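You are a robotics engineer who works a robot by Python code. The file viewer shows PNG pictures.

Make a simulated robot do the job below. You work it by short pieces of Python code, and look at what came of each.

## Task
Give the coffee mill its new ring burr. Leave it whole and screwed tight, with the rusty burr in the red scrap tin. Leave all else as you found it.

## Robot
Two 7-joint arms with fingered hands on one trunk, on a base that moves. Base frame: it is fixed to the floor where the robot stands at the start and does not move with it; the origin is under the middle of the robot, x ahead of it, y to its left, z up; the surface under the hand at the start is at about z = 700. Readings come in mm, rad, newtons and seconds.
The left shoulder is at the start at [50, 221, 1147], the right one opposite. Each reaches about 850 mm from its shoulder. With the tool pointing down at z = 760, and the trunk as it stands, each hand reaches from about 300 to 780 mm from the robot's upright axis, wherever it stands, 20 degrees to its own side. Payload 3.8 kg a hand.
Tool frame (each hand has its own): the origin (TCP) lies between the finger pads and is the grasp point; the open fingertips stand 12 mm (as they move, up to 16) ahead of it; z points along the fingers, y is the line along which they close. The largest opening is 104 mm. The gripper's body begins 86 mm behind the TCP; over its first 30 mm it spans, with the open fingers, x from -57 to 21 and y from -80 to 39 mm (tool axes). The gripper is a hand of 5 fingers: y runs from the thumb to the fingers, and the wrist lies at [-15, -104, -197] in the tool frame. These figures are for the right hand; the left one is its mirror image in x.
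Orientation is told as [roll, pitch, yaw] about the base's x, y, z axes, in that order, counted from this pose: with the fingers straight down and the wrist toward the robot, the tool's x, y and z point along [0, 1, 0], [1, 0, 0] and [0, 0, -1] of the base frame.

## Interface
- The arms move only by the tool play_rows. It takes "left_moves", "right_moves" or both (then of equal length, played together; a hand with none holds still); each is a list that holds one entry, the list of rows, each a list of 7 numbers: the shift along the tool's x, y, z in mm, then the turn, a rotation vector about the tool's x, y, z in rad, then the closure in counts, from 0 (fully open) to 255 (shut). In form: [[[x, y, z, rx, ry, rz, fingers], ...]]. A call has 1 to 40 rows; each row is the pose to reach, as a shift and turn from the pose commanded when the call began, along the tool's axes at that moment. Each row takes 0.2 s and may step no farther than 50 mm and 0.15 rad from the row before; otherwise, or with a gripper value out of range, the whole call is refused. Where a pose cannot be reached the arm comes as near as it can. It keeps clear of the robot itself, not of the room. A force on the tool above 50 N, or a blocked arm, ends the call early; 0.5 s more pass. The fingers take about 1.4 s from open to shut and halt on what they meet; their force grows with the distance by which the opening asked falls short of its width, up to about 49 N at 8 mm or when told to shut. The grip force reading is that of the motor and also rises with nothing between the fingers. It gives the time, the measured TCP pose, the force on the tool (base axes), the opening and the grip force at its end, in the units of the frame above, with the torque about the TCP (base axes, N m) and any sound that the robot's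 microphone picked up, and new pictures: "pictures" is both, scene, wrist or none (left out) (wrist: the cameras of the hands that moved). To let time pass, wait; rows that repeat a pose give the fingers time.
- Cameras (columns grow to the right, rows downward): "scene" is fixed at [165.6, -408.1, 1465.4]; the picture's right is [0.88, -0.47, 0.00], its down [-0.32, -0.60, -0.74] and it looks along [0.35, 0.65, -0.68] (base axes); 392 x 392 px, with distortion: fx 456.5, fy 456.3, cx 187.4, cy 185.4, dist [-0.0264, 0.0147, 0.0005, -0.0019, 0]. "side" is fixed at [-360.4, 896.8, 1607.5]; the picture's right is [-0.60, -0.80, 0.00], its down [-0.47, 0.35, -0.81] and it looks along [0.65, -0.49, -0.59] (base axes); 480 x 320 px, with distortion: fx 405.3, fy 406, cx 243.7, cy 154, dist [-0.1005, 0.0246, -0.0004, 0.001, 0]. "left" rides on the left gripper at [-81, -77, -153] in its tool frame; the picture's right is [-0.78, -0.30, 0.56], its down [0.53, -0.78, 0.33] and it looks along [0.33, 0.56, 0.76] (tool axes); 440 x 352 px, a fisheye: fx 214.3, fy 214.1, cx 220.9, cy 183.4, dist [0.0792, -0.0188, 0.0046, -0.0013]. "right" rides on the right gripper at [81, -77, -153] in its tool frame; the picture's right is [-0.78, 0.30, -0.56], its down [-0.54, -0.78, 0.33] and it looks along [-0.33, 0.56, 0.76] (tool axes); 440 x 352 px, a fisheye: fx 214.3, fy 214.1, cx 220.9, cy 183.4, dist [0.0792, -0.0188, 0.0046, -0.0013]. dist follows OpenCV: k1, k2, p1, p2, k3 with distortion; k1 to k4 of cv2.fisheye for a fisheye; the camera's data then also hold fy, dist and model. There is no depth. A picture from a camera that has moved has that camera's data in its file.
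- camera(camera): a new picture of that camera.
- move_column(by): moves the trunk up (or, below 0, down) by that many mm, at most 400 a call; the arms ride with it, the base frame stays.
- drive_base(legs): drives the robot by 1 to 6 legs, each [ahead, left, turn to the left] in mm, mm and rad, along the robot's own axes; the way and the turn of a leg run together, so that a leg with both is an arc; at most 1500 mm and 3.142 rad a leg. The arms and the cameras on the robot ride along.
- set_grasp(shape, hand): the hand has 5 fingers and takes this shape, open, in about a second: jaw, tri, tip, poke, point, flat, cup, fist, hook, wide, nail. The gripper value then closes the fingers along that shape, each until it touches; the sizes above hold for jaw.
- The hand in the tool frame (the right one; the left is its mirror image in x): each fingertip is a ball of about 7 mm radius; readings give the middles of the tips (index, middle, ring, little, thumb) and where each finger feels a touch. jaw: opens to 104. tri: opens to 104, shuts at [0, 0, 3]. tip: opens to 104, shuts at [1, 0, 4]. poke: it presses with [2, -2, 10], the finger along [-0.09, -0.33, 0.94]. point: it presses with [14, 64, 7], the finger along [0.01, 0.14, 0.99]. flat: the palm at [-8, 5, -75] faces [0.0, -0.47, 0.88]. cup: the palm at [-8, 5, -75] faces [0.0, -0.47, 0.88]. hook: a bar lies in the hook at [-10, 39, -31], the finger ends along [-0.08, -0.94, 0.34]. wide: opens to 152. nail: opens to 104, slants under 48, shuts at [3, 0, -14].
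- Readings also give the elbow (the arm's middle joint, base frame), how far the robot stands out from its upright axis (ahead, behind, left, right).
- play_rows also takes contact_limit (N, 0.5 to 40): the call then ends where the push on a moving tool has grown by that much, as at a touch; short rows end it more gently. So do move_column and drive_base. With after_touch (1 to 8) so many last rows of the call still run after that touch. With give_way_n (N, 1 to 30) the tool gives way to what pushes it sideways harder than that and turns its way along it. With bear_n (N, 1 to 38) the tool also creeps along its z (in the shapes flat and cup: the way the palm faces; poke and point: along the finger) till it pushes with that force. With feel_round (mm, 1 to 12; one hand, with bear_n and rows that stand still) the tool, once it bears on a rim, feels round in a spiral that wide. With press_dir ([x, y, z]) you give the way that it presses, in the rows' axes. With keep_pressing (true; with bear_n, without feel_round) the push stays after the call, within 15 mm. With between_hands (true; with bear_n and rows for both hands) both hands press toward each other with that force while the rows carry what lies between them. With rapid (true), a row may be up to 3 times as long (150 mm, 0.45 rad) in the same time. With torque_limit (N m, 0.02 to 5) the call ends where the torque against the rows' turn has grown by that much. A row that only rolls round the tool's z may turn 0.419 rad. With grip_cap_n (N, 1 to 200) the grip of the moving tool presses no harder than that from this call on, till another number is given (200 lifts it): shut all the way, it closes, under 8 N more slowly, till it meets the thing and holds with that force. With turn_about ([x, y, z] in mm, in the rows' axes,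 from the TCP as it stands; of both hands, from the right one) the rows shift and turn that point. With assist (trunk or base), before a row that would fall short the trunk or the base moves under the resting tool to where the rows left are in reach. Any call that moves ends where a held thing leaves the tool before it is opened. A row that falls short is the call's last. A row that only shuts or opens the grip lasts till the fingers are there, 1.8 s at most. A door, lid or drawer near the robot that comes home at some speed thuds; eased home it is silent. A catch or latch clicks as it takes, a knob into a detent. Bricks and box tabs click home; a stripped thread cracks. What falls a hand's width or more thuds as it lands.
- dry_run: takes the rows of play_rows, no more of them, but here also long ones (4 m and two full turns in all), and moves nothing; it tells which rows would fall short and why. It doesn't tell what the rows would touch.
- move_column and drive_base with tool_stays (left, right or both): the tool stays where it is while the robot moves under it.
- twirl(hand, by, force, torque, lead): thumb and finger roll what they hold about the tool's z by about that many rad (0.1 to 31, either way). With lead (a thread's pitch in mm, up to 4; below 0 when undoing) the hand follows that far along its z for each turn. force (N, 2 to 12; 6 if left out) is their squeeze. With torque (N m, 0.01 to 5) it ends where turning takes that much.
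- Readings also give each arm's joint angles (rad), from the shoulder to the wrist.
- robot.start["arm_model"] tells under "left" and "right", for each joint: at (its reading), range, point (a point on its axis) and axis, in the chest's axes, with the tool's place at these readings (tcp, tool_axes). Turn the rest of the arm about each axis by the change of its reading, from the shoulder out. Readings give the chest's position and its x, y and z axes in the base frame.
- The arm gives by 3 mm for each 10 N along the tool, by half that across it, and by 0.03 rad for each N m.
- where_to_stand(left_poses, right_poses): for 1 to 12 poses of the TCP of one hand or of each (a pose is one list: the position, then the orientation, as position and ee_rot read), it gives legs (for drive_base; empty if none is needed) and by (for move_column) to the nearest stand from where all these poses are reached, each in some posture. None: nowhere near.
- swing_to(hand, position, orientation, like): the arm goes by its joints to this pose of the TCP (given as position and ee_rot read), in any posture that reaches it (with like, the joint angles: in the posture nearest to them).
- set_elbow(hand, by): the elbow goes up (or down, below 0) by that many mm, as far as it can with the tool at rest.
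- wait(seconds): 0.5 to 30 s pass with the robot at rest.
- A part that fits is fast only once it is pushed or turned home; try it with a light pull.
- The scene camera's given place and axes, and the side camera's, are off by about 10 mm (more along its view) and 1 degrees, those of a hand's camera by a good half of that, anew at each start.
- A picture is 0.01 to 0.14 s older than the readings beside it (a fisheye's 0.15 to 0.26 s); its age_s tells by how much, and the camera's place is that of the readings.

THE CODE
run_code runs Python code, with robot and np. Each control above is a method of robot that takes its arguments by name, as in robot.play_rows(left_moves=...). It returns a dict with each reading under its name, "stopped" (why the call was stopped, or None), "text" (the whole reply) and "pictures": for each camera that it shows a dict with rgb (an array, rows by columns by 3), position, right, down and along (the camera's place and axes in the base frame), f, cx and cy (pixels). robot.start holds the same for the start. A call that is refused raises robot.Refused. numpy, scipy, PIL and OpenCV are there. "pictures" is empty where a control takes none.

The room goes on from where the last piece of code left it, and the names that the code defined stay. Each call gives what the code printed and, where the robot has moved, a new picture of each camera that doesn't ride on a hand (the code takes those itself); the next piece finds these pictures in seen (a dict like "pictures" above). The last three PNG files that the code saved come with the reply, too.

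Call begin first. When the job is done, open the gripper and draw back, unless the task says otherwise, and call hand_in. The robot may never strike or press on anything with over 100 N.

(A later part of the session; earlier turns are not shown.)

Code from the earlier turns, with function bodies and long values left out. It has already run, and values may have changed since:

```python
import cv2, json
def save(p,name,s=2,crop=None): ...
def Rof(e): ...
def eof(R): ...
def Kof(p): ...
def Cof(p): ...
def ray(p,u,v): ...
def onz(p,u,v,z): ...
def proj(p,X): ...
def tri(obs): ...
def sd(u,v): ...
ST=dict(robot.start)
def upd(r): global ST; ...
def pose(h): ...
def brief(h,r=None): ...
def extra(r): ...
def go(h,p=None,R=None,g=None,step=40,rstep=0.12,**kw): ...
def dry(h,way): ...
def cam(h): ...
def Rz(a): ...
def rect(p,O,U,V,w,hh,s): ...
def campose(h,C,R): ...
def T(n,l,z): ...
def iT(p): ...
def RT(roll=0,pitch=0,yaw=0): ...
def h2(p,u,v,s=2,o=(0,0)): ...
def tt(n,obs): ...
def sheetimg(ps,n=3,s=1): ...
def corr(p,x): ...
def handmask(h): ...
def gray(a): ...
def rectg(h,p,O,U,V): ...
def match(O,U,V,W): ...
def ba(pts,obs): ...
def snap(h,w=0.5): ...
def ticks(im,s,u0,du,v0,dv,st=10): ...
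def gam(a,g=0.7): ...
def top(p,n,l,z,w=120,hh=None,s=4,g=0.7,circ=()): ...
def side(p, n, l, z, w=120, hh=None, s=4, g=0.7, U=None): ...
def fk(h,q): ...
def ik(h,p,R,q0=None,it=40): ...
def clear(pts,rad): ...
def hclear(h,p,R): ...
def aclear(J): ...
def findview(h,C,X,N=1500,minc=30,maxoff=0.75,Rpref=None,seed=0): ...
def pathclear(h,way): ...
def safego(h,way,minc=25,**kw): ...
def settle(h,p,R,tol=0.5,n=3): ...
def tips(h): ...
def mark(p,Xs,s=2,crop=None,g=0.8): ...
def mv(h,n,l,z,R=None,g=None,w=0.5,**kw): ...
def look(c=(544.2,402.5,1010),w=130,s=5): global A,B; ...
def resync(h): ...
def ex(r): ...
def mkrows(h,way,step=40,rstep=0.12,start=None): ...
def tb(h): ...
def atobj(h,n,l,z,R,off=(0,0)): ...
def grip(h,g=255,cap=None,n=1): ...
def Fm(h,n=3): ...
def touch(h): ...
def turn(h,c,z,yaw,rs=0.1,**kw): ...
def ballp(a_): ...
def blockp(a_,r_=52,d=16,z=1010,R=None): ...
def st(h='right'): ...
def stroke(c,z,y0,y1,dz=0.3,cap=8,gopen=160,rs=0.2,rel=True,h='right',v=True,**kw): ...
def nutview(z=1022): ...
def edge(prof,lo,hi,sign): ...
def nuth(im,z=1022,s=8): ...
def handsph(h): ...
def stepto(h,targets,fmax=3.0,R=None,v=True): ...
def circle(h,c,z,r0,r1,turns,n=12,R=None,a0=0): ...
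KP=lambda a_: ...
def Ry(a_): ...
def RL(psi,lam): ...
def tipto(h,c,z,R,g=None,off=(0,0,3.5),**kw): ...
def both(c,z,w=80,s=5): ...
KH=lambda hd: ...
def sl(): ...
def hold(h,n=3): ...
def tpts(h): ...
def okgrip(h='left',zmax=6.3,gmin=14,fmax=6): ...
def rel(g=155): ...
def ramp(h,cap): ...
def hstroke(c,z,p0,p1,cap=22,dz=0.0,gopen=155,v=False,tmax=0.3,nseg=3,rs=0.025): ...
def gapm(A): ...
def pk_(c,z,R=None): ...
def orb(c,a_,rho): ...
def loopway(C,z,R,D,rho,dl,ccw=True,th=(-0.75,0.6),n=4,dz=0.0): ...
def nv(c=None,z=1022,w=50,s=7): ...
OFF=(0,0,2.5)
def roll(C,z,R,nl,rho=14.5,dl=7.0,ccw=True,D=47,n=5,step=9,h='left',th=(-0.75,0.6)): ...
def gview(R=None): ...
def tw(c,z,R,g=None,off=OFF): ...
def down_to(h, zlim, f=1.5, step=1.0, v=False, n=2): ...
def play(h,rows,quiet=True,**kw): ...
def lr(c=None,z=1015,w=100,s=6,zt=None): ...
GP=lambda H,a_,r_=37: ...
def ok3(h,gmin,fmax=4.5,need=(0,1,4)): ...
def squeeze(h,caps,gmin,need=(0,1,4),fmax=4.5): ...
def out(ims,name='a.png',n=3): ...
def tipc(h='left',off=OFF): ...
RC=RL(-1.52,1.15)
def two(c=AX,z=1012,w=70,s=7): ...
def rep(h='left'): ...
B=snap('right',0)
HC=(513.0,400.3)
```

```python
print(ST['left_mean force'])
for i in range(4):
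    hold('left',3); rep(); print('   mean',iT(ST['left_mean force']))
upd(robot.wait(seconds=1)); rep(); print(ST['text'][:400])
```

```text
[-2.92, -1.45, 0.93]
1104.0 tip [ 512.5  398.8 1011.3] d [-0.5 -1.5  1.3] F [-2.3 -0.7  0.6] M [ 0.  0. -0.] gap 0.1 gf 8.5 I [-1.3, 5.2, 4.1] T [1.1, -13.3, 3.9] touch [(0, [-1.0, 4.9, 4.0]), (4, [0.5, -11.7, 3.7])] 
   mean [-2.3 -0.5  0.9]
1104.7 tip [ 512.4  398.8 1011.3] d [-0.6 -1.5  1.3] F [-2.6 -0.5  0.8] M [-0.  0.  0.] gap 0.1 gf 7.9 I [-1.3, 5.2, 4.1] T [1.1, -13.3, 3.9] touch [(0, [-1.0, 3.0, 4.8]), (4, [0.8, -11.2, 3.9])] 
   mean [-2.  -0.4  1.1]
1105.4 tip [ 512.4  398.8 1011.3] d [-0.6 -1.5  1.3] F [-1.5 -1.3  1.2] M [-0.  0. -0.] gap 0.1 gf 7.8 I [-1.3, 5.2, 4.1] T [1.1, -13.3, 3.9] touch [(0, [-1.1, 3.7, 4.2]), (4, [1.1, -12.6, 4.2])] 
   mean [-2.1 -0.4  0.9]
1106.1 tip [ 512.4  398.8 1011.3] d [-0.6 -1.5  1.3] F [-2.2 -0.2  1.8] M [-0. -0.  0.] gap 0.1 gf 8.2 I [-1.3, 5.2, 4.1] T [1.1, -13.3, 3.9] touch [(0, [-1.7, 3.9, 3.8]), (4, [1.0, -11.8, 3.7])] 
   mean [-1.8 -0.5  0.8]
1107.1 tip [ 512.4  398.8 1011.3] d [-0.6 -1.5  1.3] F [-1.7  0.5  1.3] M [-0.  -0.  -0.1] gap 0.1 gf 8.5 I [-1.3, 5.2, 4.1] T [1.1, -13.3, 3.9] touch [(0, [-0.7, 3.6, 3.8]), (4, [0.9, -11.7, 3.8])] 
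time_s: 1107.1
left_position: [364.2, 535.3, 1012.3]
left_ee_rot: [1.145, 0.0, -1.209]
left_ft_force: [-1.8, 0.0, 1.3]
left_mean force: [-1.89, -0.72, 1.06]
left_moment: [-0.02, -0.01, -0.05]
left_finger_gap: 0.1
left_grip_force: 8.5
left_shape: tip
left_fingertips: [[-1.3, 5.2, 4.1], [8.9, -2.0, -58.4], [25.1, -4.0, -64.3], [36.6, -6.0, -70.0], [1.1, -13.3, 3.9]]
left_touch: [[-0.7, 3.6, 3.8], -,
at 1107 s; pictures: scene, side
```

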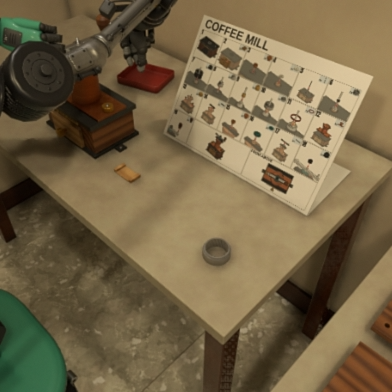

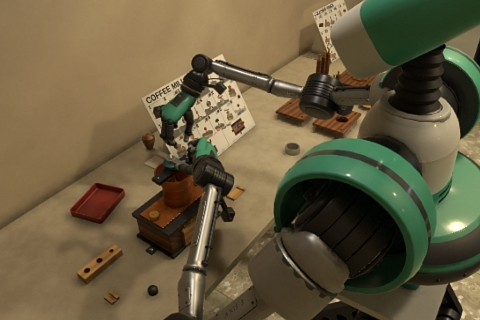

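```python
def mf(h='left'): return iT(ST[h+'_mean force'])
for c in (12,17):
    play('left',[[0,0,0,0,0,0,255]]*3,grip_cap_n=c); hold('left',3); rep(); print('  mean',mf())
    if np.linalg.norm(mf())>7: break
else:
    ims=two((535,402),w=130,s=5)
    tipto('left',(HC[0]-0.8,HC[1]),1016,RC,None,off=OFF,step=1.5); hold('left',4); rep(); print('  mean',mf())
    out(ims+two((535,402),w=130,s=5),n=2)
```

```text
1108.5 tip [ 512.3  398.9 1011.3] d [-0.6 -1.4  1.3] F [-2.3 -0.6  1.3] M [-0.  0. -0.] gap 0.1 gf 12.2 I [-1.3, 5.2, 4.1] T [1.1, -13.3, 3.9] touch [(0, [-1.4, 4.2, 3.3]), (4, [2.2, -12.5, 4.4])] 
  mean [-2.  -0.4  1. ]
1109.9 tip [ 512.3  398.9 1011.3] d [-0.6 -1.4  1.3] F [-1.9 -0.7  1.3] M [-0.  0.  0.] gap 0.1 gf 17.2 I [-1.3, 5.2, 4.1] T [0.6, -12.2, 4.4] touch [(0, [-1.0, 4.6, 3.8]), (4, [1.3, -11.9, 4.3])] 
  mean [-1.9 -0.   0.9]
1112.2 tip [ 512.5  398.7 1016.8] d [ 0.3 -1.6  0.8] F [-1.4 -0.7 -1.2] M [-0.  0. -0.] gap 0.1 gf 17.0 I [-1.3, 5.2, 4.1] T [0.6, -12.2, 4.4] touch [(0, [-1.0, 3.4, 3.5]), (4, [1.3, -12.4, 4.2])] 
  mean [-0.8 -1.  -2.1]
at 1112 s; pictures: scene, side, a.png
```

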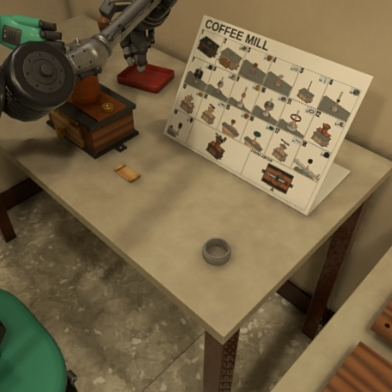

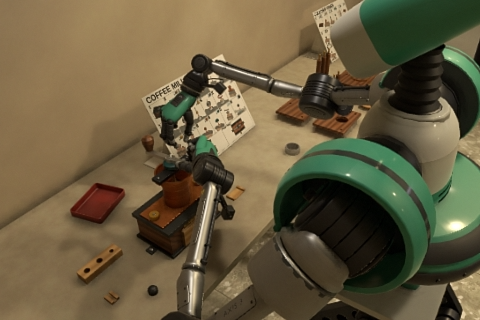

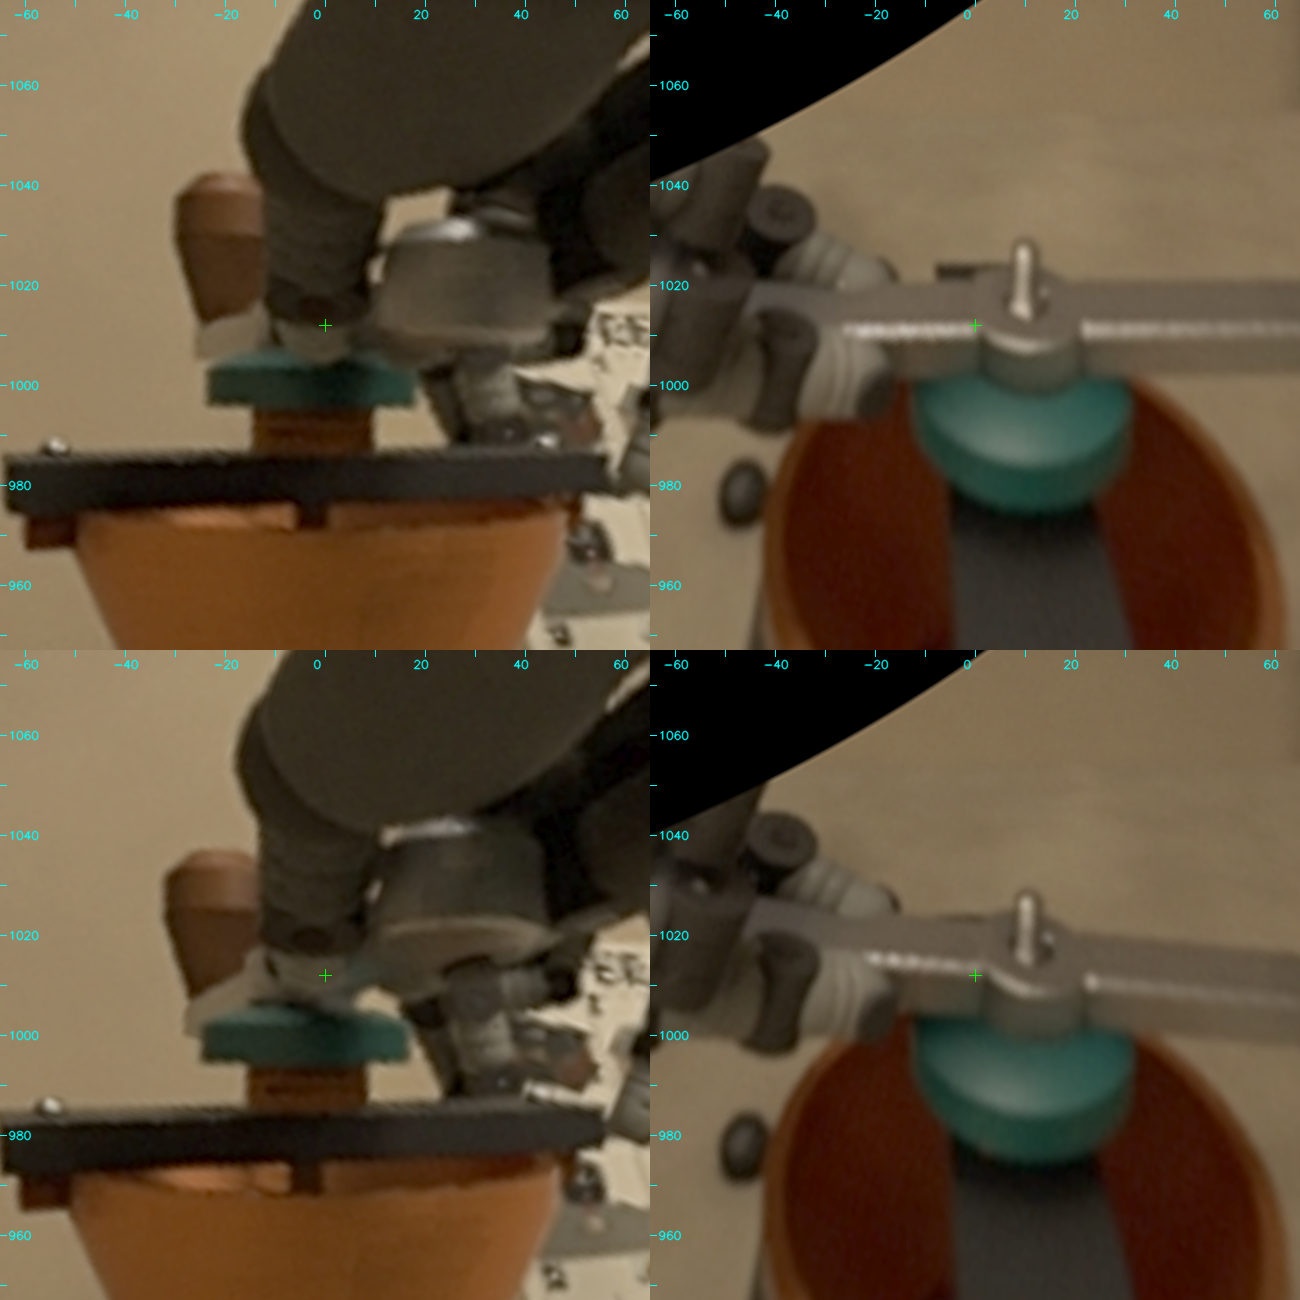

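```python
tipto('left',(HC[0]-1.2,HC[1]),1010.3,RC,None,off=OFF,step=1.5); hold('left',3); rep(); print('  mean',mf())
for c in (24,32):
    play('left',[[0,0,0,0,0,0,255]]*3,grip_cap_n=c); hold('left',3); rep(); print('  mean',mf())
    if np.linalg.norm(mf())>7: break
else:
    ims=two((535,402),w=130,s=5)
    tipto('left',(HC[0]-1.5,HC[1]),1016,RC,None,off=OFF,step=1.5); hold('left',4); rep(); print('  mean',mf())
    out(ims+two((535,402),w=130,s=5),n=2)
```

```text
1114.0 tip [ 511.5  398.9 1011.5] d [-0.3 -1.4  1.2] F [-1.2  0.8 -0.1] M [ 0. -0. -0.] gap 0.1 gf 16.5 I [-1.3, 5.2, 4.1] T [0.6, -12.2, 4.4] touch [(0, [-1.1, 3.7, 4.4]), (4, [1.3, -11.6, 3.7])] 
  mean [-1.2 -0.2  0.3]
1115.4 tip [ 511.4  398.7 1011.3] d [-0.4 -1.6  1. ] F [-0.6 -0.1  0.5] M [-0. -0. -0.] gap 0.1 gf 24.0 I [-1.3, 5.2, 4.1] T [0.6, -12.2, 4.4] touch [(0, [-1.2, 4.1, 3.4]), (4, [0.9, -11.8, 3.1])] 
  mean [-0.9 -0.3  0.6]
1116.8 tip [ 511.4  398.7 1011.2] d [-0.4 -1.6  0.9] F [-0.3  0.3  0.5] M [-0. -0. -0.] gap 0.1 gf 31.6 I [-1.5, 5.3, 4.0] T [2.2, -11.1, 2.9] touch [(0, [-1.8, 5.4, 3.9]), (4, [1.9, -10.6, 2.4])] 
  mean [-0.9  0.1  0.2]
1118.8 tip [ 513.3  398.7 1016.5] d [ 1.8 -1.6  0.5] F [-0.5 -0.5 -0.9] M [-0.   0.1  0. ] gap 0.1 gf 31.2 I [-2.0, 4.6, 4.2] T [0.3, -11.4, 3.1] touch [(0, [-1.5, 4.8, 5.0]), (4, [0.9, -10.8, 2.2])] 
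  mean [-0.8 -0.8 -2.3]
at 1119 s; pictures: scene, side, a.png
```

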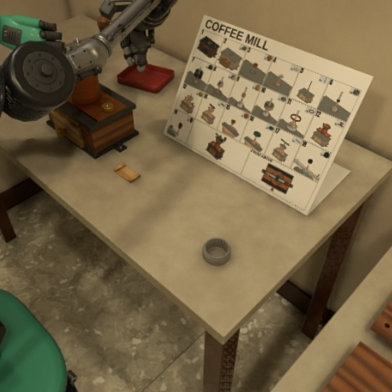

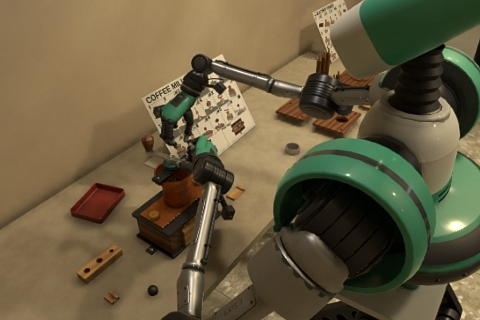

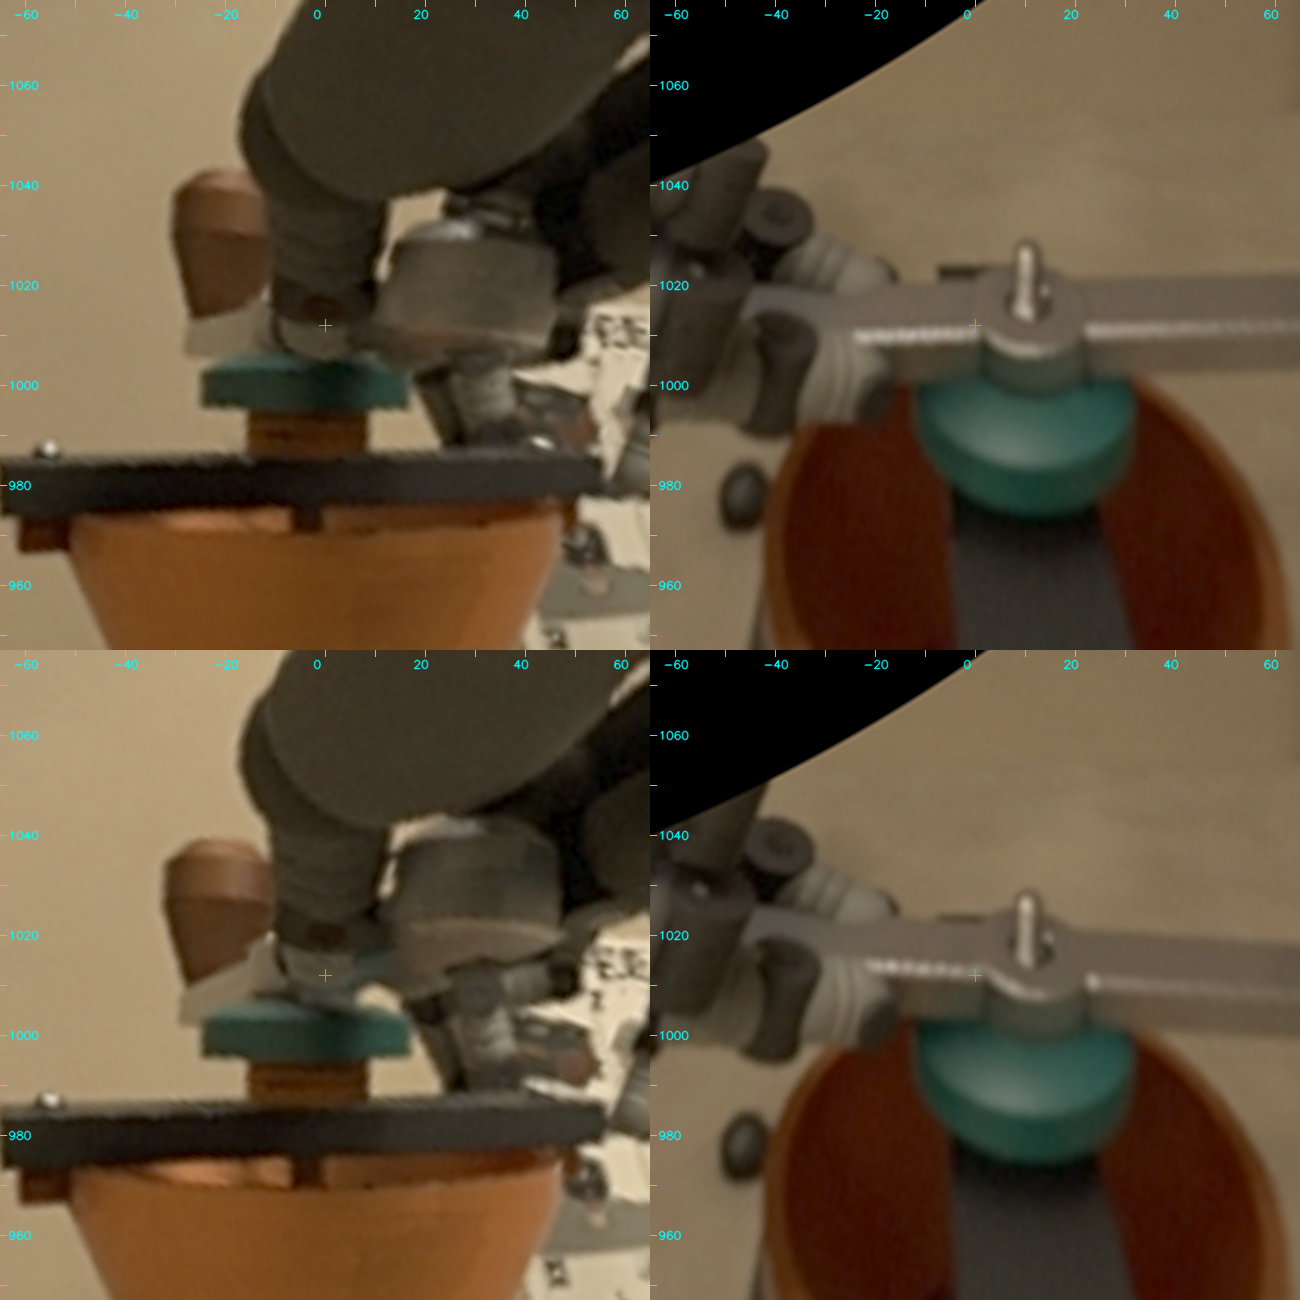

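```python
tipto('left',(HC[0]-1.5,HC[1]+0.5),1020,RC,None,off=OFF,step=1.5); hold('left',4); rep(); print('  mean',mf())
out(two((535,402),w=170,s=4.5),n=2)
```

```text
1120.6 tip [ 510.9  399.5 1021.1] d [-0.5 -1.3  1.1] F [-0.7 -0.3 -1.8] M [ 0. -0.  0.] gap 0.1 gf 31.5 I [-0.7, 6.1, 5.5] T [-0.1, -11.2, 2.9] touch [(0, [-1.1, 4.6, 5.4]), (4, [0.3, -9.9, 2.8])] 
  mean [-0.4 -0.6 -1.8]
at 1121 s; pictures: scene, side, a.png
```

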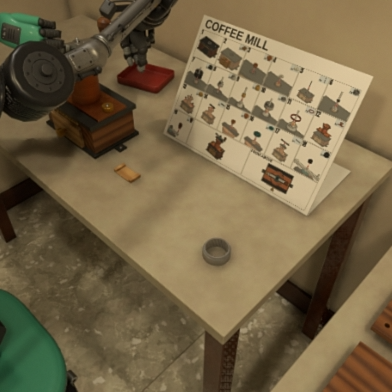

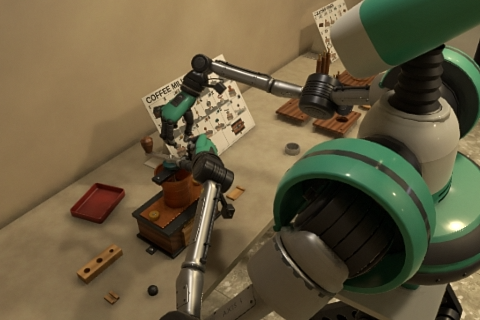

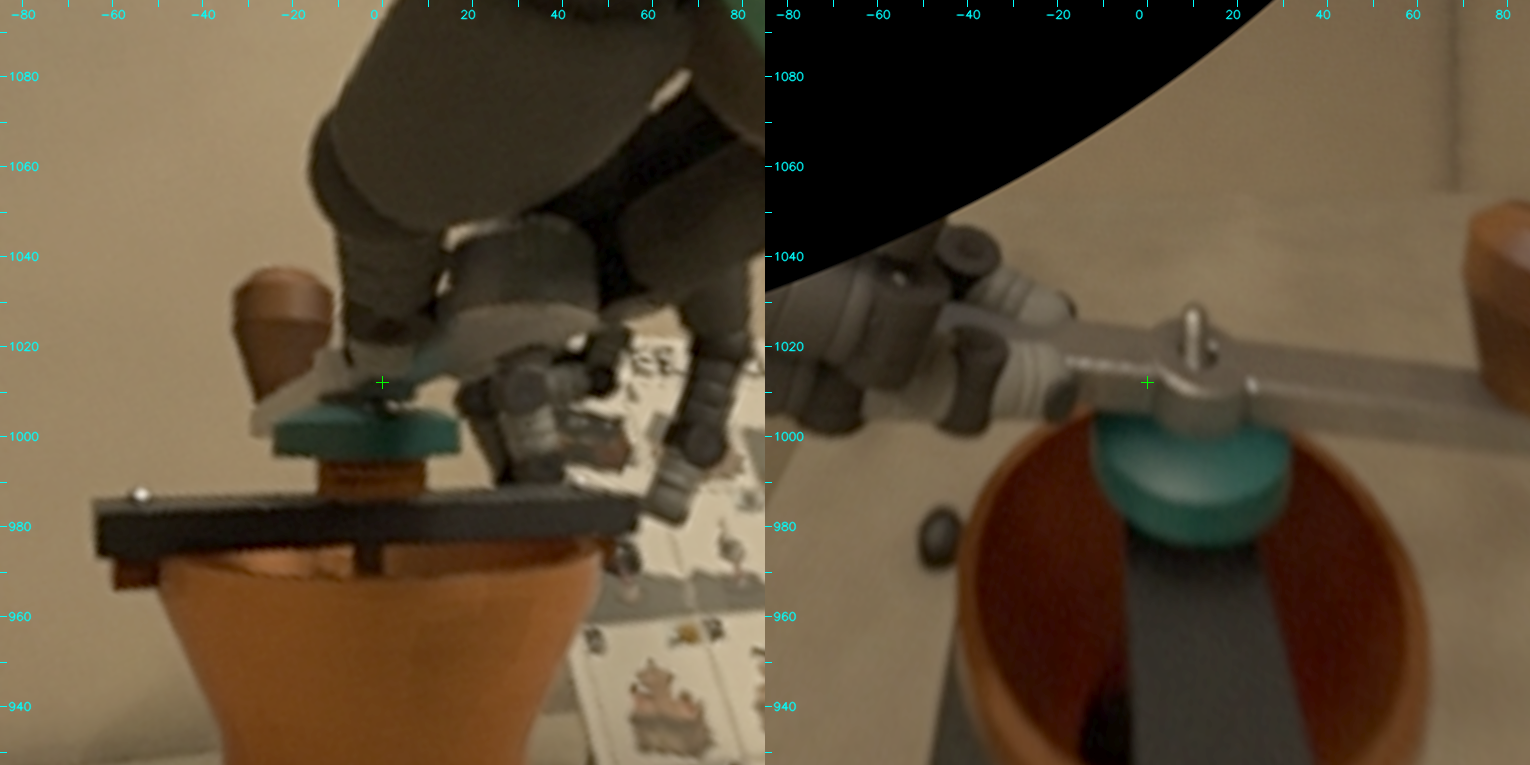

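```python
tipto('left',(HC[0]-1.2,HC[1]+0.5),1021,RL(-1.52,1.27),None,off=OFF,step=1.5,rstep=0.025); hold('left',3); rep(); print('  mean',mf())
ims=two((535,402),z=1020,w=170,s=4)
if mf()[2]>-3.2:
    tipto('left',(HC[0]-1.2,HC[1]+0.5),1027,RL(-1.52,1.27),None,off=OFF,step=1.5,rstep=0.025); hold('left',3); rep(); print('  mean',mf())
    ims+=two((535,402),z=1020,w=170,s=4)
out(ims,n=2)
```

```text
1123.9 tip [ 511.   399.4 1020.9] d [-0.8 -1.4 -0.1] F [-1.8  0.9 -2.6] M [-0.   0.1 -0. ] gap 0.1 gf 32.2 I [-1.5, 6.6, 4.3] T [0.5, -10.4, 2.8] touch [(0, [-1.9, 6.6, 5.1]), (1, [2.3, -0.9, -39.0]), (4, [0.0, -10.3, 2.9])] 
  mean [-1.6 -0.4 -3.1]
1125.7 tip [ 513.   400.5 1027.2] d [ 1.2 -0.3  0.2] F [-1.2 -1.2 -2.4] M [-0.   0.1 -0.1] gap 0.1 gf 32.2 I [-1.5, 6.6, 4.3] T [0.8, -11.5, 3.6] touch [(0, [-2.1, 4.9, 5.0]), (1, [2.1, -1.0, -38.9]), (4, [-0.2, -10.3, 2.5])] 
  mean [-0.9 -1.4 -2.4]
at 1126 s; pictures: scene, side, a.png
```

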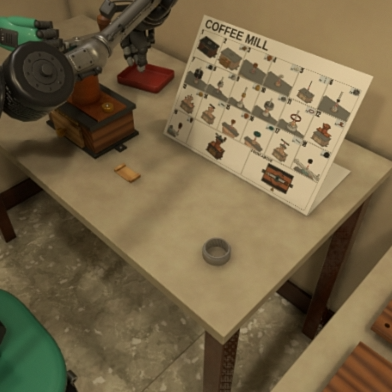

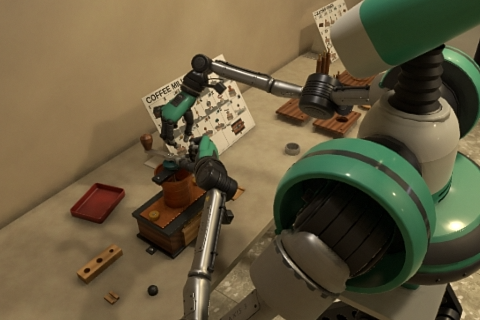

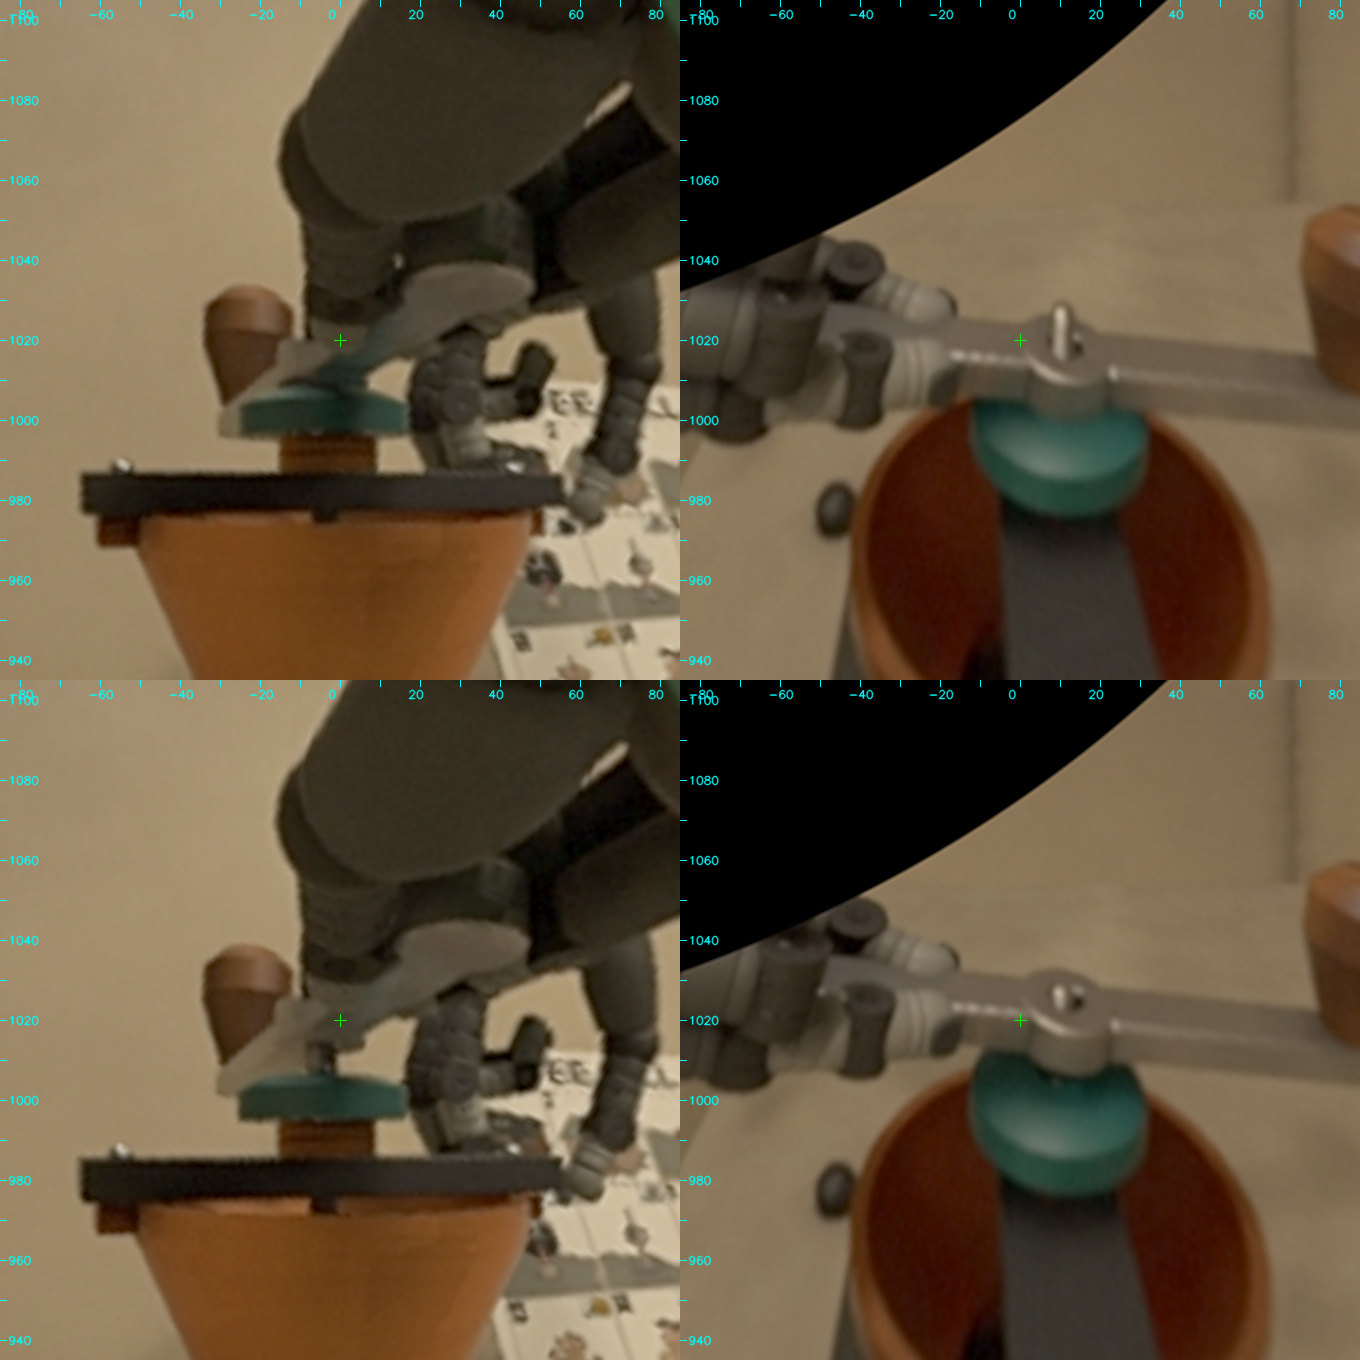

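```python
tipto('left',(HC[0]-1.8,HC[1]+0.8),1046,RL(-1.52,1.29),None,off=OFF,step=2.5,rstep=0.025); hold('left',2); rep(); print('  mean',mf())
ims=two((535,402),z=1025,w=170,s=4); out(ims,n=2)
CRANK_GRIP=dict(a=31.5,psi_minus_heading=-1.57,level_lam=1.39,touch=tpts('left'))
S=handsph('left')
for psi in (-1.4,-1.27,-1.15):
  for lam in (1.0,1.1):
    hd=psi+1.57; c=np.array([514,685])-31.5*np.array([np.cos(hd),np.sin(hd)])
    p,R,_=tw(c,790,RL(psi,lam)); W=np.array([iT(x) for x in p+S[:,:3]@R.T])
    d=min(np.hypot(max(0,np.linalg.norm(w[:2]-[445,611])-12),max(0,w[2]-799))-r_ for w,r_ in zip(W,S[:,3]))
    q,e,J=ik('left',p,R); print(psi,lam,'cap clr',round(d,1),'cam',iT(p+R@np.array([-81,-77,-153])),np.round(q,2))
print(S.round(0).tolist())
```

```text
1128.5 tip [ 511.9  400.  1045.1] d [ 0.7 -1.1 -0.9] F [-0.1  0.4 -2.8] M [-0.   0.1  0. ] gap 0.1 gf 31.6 I [-2.6, 4.4, 3.6] T [9.7, -6.6, 0.4] touch [(0, [0.4, 5.3, 7.2]), (1, [2.6, -2.8, -37.5]), (4, [10.0, -7.2, 2.1])] 
  mean [-0.1 -0.3 -3. ]
-1.4 1.0 cap clr -3.0 cam [297.8 725.9 805.9] [ 0.1  1.  -0.7  1.6 -0.1  0.1 -0.3]
-1.4 1.1 cap clr -6.0 cam [297.1 725.8 788.3] [-0.1  0.9 -0.5  1.6 -0.3  0.2 -0.3]
-1.27 1.0 cap clr 4.4 cam [294.3 697.5 805.9] [-0.1  0.9 -0.5  1.7 -0.3 -0.  -0.1]
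-1.27 1.1 cap clr 2.0 cam [293.6 697.3 788.3] [-0.2  0.8 -0.4  1.7 -0.4  0.  -0.2]
-1.15 1.0 cap clr 10.4 cam [294.4 671.1 805.9] [-0.1  0.8 -0.5  1.7 -0.4 -0.2 -0.1]
-1.15 1.1 cap clr 4.3 cam [293.8 670.8 788.3] [-0.2  0.7 -0.3  1.7 -0.6 -0.1 -0.1]
[[-6.0, 59.0, 3.0, 9.0], [11.0, 59.0, 4.0, 9.0], [28.0, 60.0, 0.0, 9.0], [43.0, 57.0, -19.0, 9.0], [-0.0, -60.0, 2.0, 9.0], [-0.0, -50.0, -35.0, 14.0], [-0.0, -35.0, -70.0, 22.0], [-0.0, 60.0, -30.0, 16.0], [30.0, 60.0, -35.0, 16.0], [5.0, 40.0, -70.0, 24.0], [35.0, 35.0, -75.0, 22.0], [17.0, 0.0, -100.0, 42.0], [17.0, -40.0, -130.0, 45.0], [15.0, -104.0, -197.0, 55.0], [-81.0, -77.0, -153.0, 25.0], [-40.0, -100.0, -185.0, 25.0]]
at 1129 s; pictures: scene, side, a.png
```

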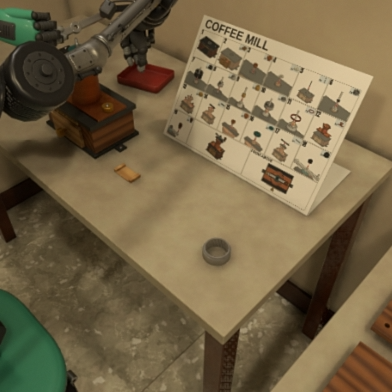

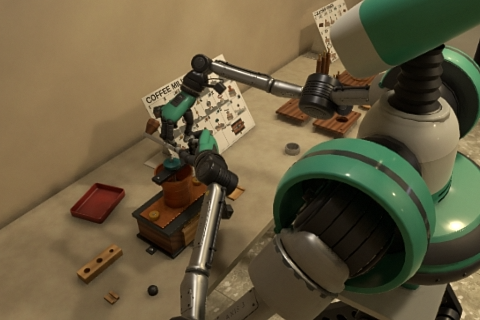

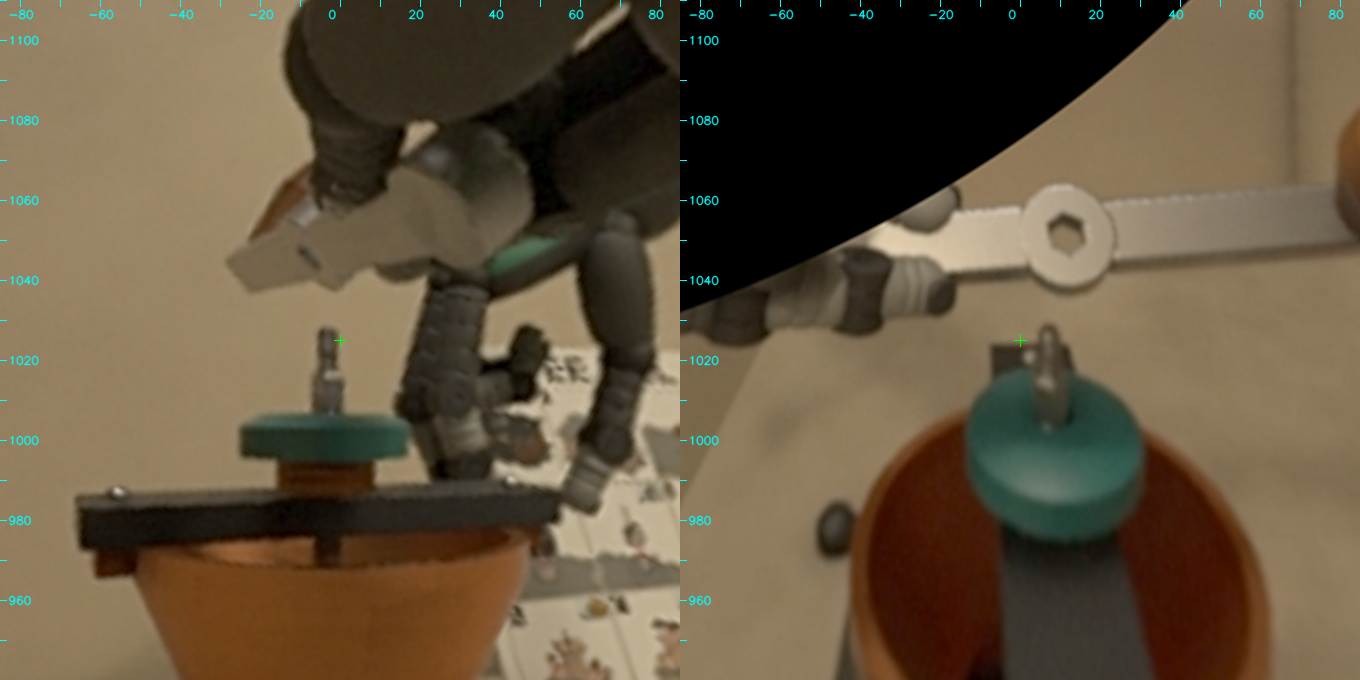

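```python
for c in (25,19,15):
    play('left',[[0,0,0,0,0,0,255]]*3,grip_cap_n=c); rep()
    t=tpts('left')
    if t[0] is None or t[4] is None or t[4][0]>12: break
ims=two((535,402),z=1025,w=170,s=4); out(ims,n=2)
```

```text
>> heard: thud
1129.9 tip [ 511.4  399.5 1045.3] d [ 0.2 -1.6 -0.7] F [-0.2  0.2  0.4] M [-0.  0. -0.] gap 1.0 gf 25.2 I [-5.6, -18.5, -5.5] T [-21.3, 11.3, -8.2] touch []
at 1130 s; pictures: scene, side, a.png
```

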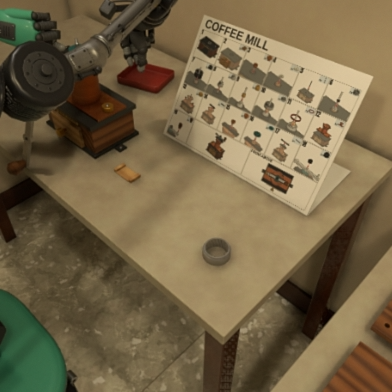

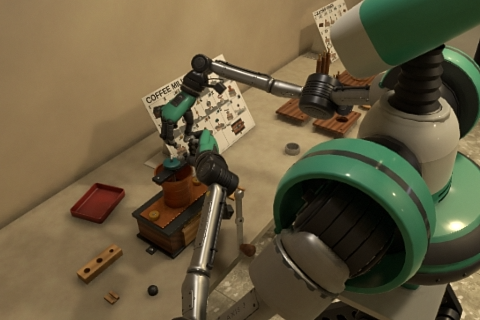

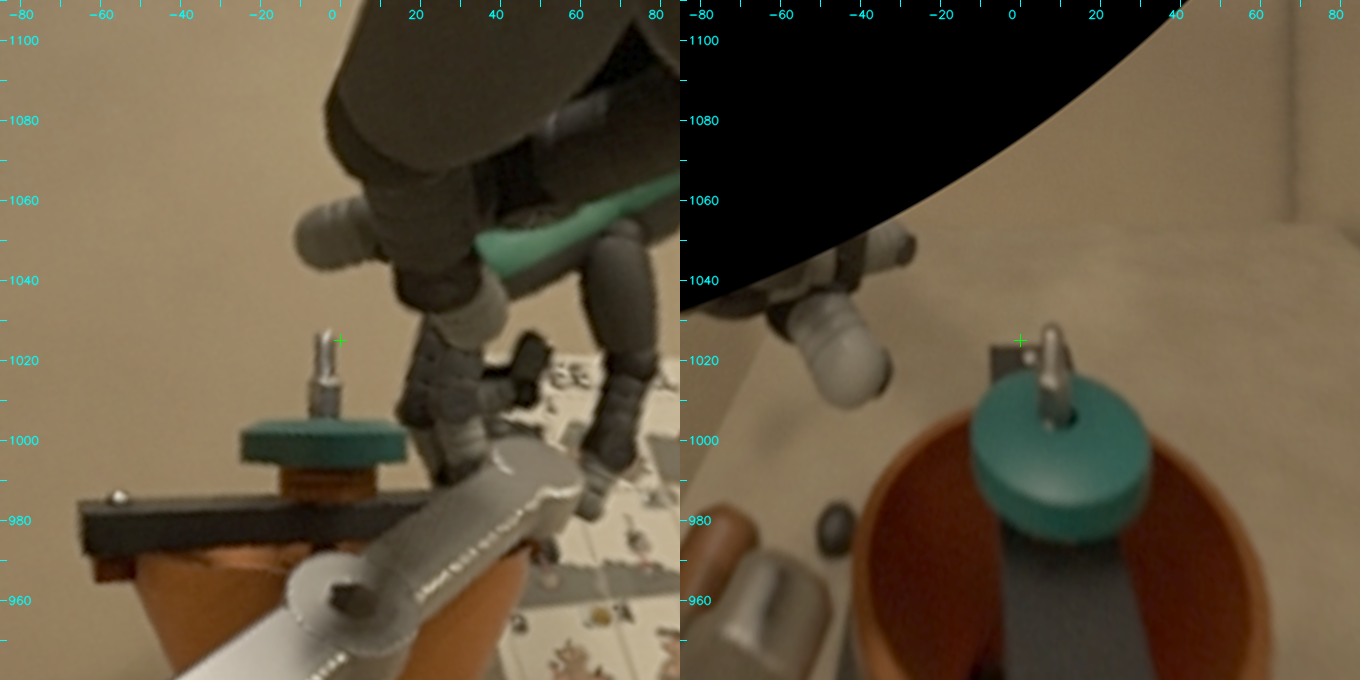

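```python
r=robot.wait(seconds=1.0); upd(r); print([l for l in r['text'].split('\n') if 'heard' in l or 'sound' in l])
A=snap('left',0); B=snap('right',0); save(A,'l.png',2); save(B,'r.png',2)
sc=robot.camera(camera='scene')['pictures']['scene']; sd=robot.camera(camera='side')['pictures']['side']
out([cv2.resize(sc['rgb'],None,fx=2,fy=2,interpolation=cv2.INTER_CUBIC),cv2.resize(sd['rgb'],None,fx=2,fy=2,interpolation=cv2.INTER_CUBIC)],n=2)
```

```text
['heard: thud']
at 1132 s; pictures: scene, side, l.png, r.png, a.png
```

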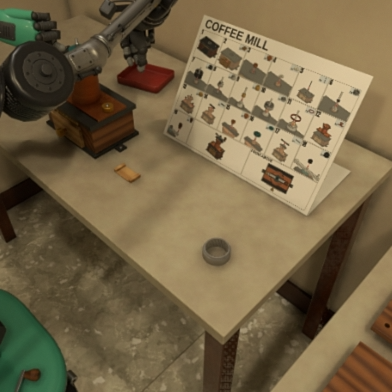

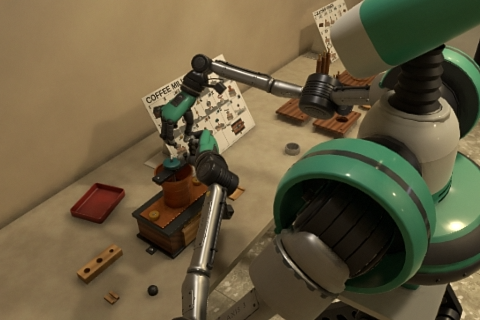

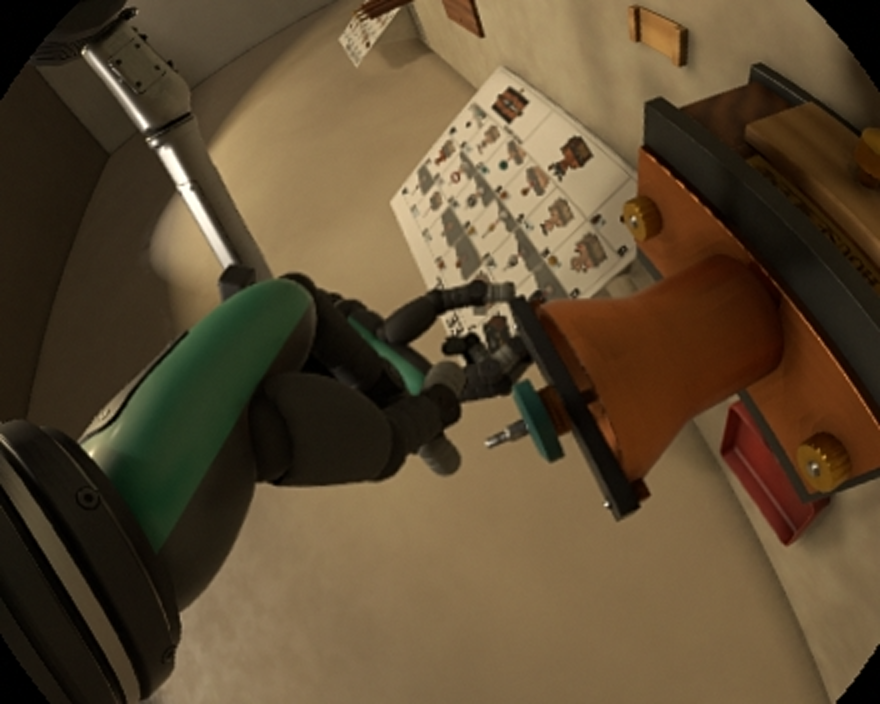

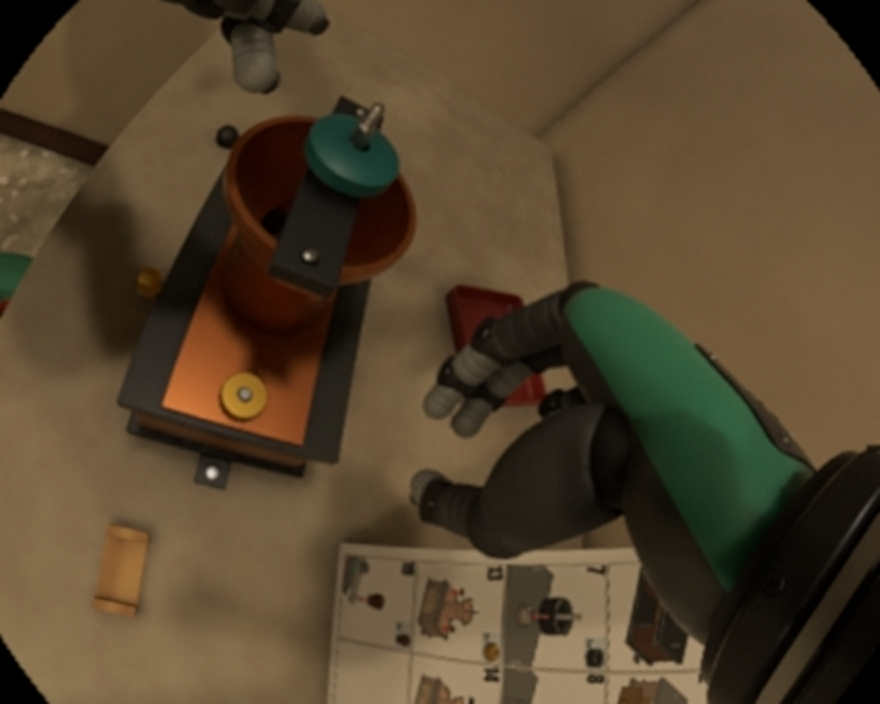

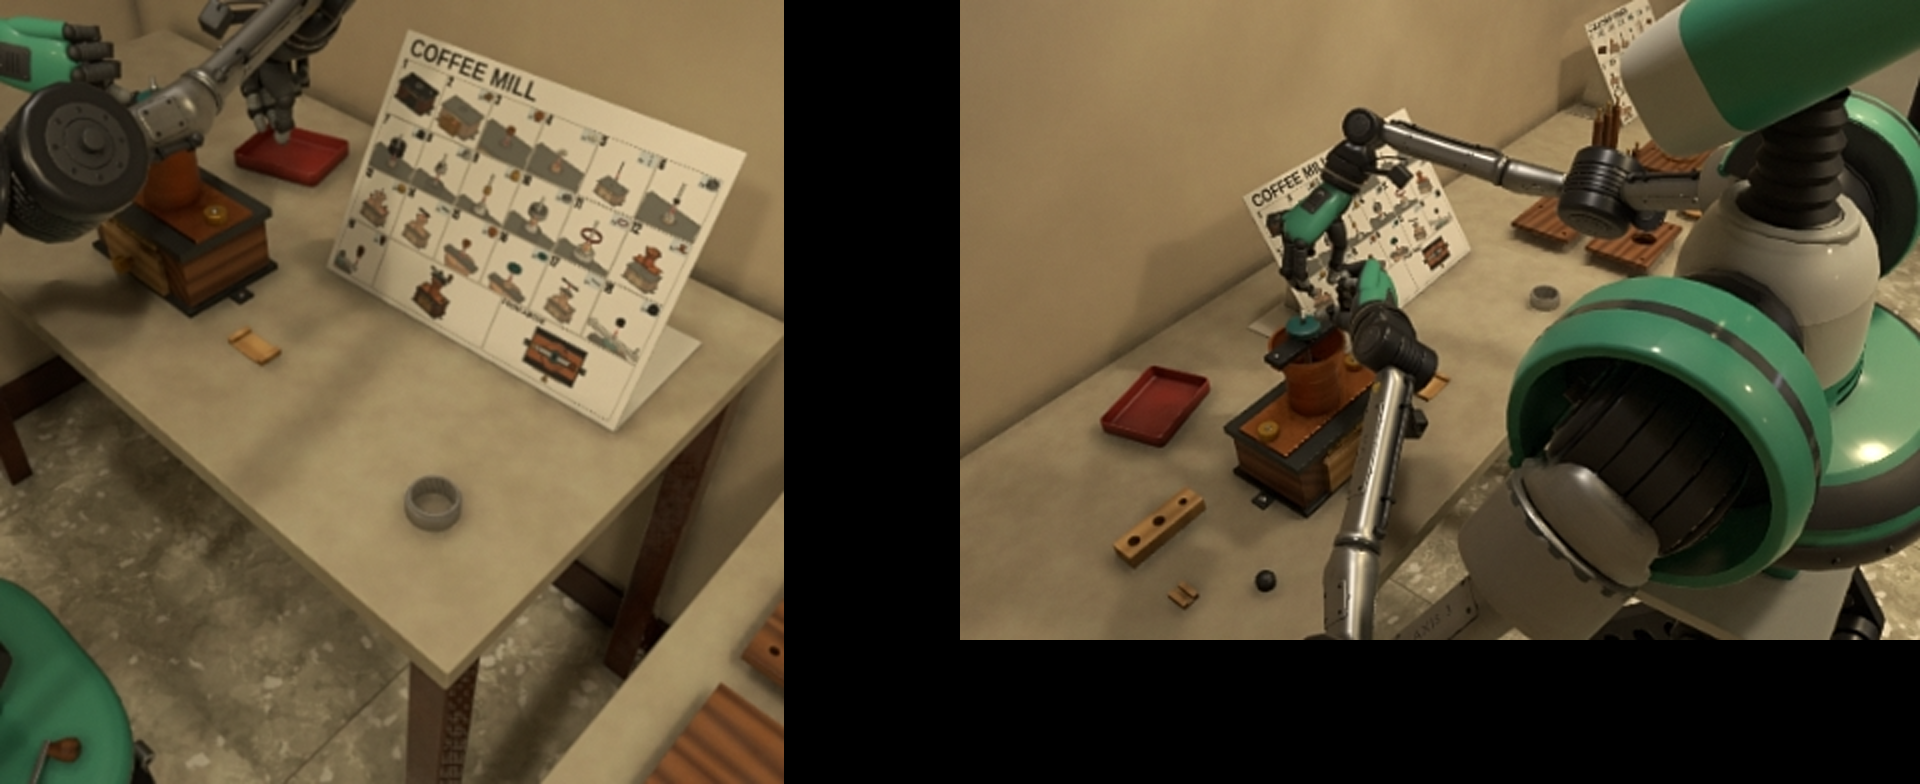

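```python
play('left',[[0,0,0,0,0,0,100]],grip_cap_n=12); hold('left',1); rep()
print(sc['position'],sc['right'],sc['down'],sc['along'],sc['f'],sc['cx'],sc['cy'])
def ray_scene(p,u,v):
    d=np.array(p['along'])+np.array(p['right'])*(u-p['cx'])/p['f']+np.array(p['down'])*(v-p['cy'])/p['f']; return np.array(p['position']),d
o,d=ray_scene(sc,32,375)
for z in (150,200,250,300,350,400): print(z,iT(o+d*(z-o[2])/d[2]))
save(sc,'s.png',8,crop=(0,280,110,392))
for k in ('chest position','chest axes','stands out','trunk travel left (down, up)','robot x, y, heading'): print(k,ST[k])
print(robot.start['chest position'],robot.start['trunk travel left (down, up)'],robot.start['stands out'])
print([k for k in robot.start['arm_model'].keys()])
```

```text
1132.9 tip [ 511.9  399.8 1045.5] d [ 0.7 -1.3 -0.5] F [ 0.9  0.5 -0.3] M [-0.1  0.1 -0. ] gap 63.9 gf 0.0 I [0.0, 37.3, 4.2] T [0.0, -39.1, 3.1] touch [] 
[ 165.6 -408.1 1465.4] [ 0.9 -0.5  0. ] [-0.3 -0.6 -0.7] [ 0.3  0.6 -0.7] 456.5 187.4 185.4
150 [152.1 312.4 150. ]
200 [147.6 283.9 200. ]
250 [143.1 255.3 250. ]
300 [138.6 226.7 300. ]
350 [134.1 198.2 350. ]
400 [129.5 169.6 400. ]
chest position [-134.4, 371.4, 1256.9]
chest axes [[0.9514, 0.3046, -0.0455], [-0.3049, 0.9524, 0.0], [0.0434, 0.0139, 0.999]]
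stands out [687.0, 351.0, 445.0, 362.0]
trunk travel left (down, up) [-327.0, 129.0]
robot x, y, heading [-120.5, 374.9, 0.312]
[10.3, 0.7, 1151.8] [-225.0, 231.0] [633.0, 316.0, 441.0, 378.0]
['left', 'right']
at 1133 s; pictures: scene, side, s.png
```

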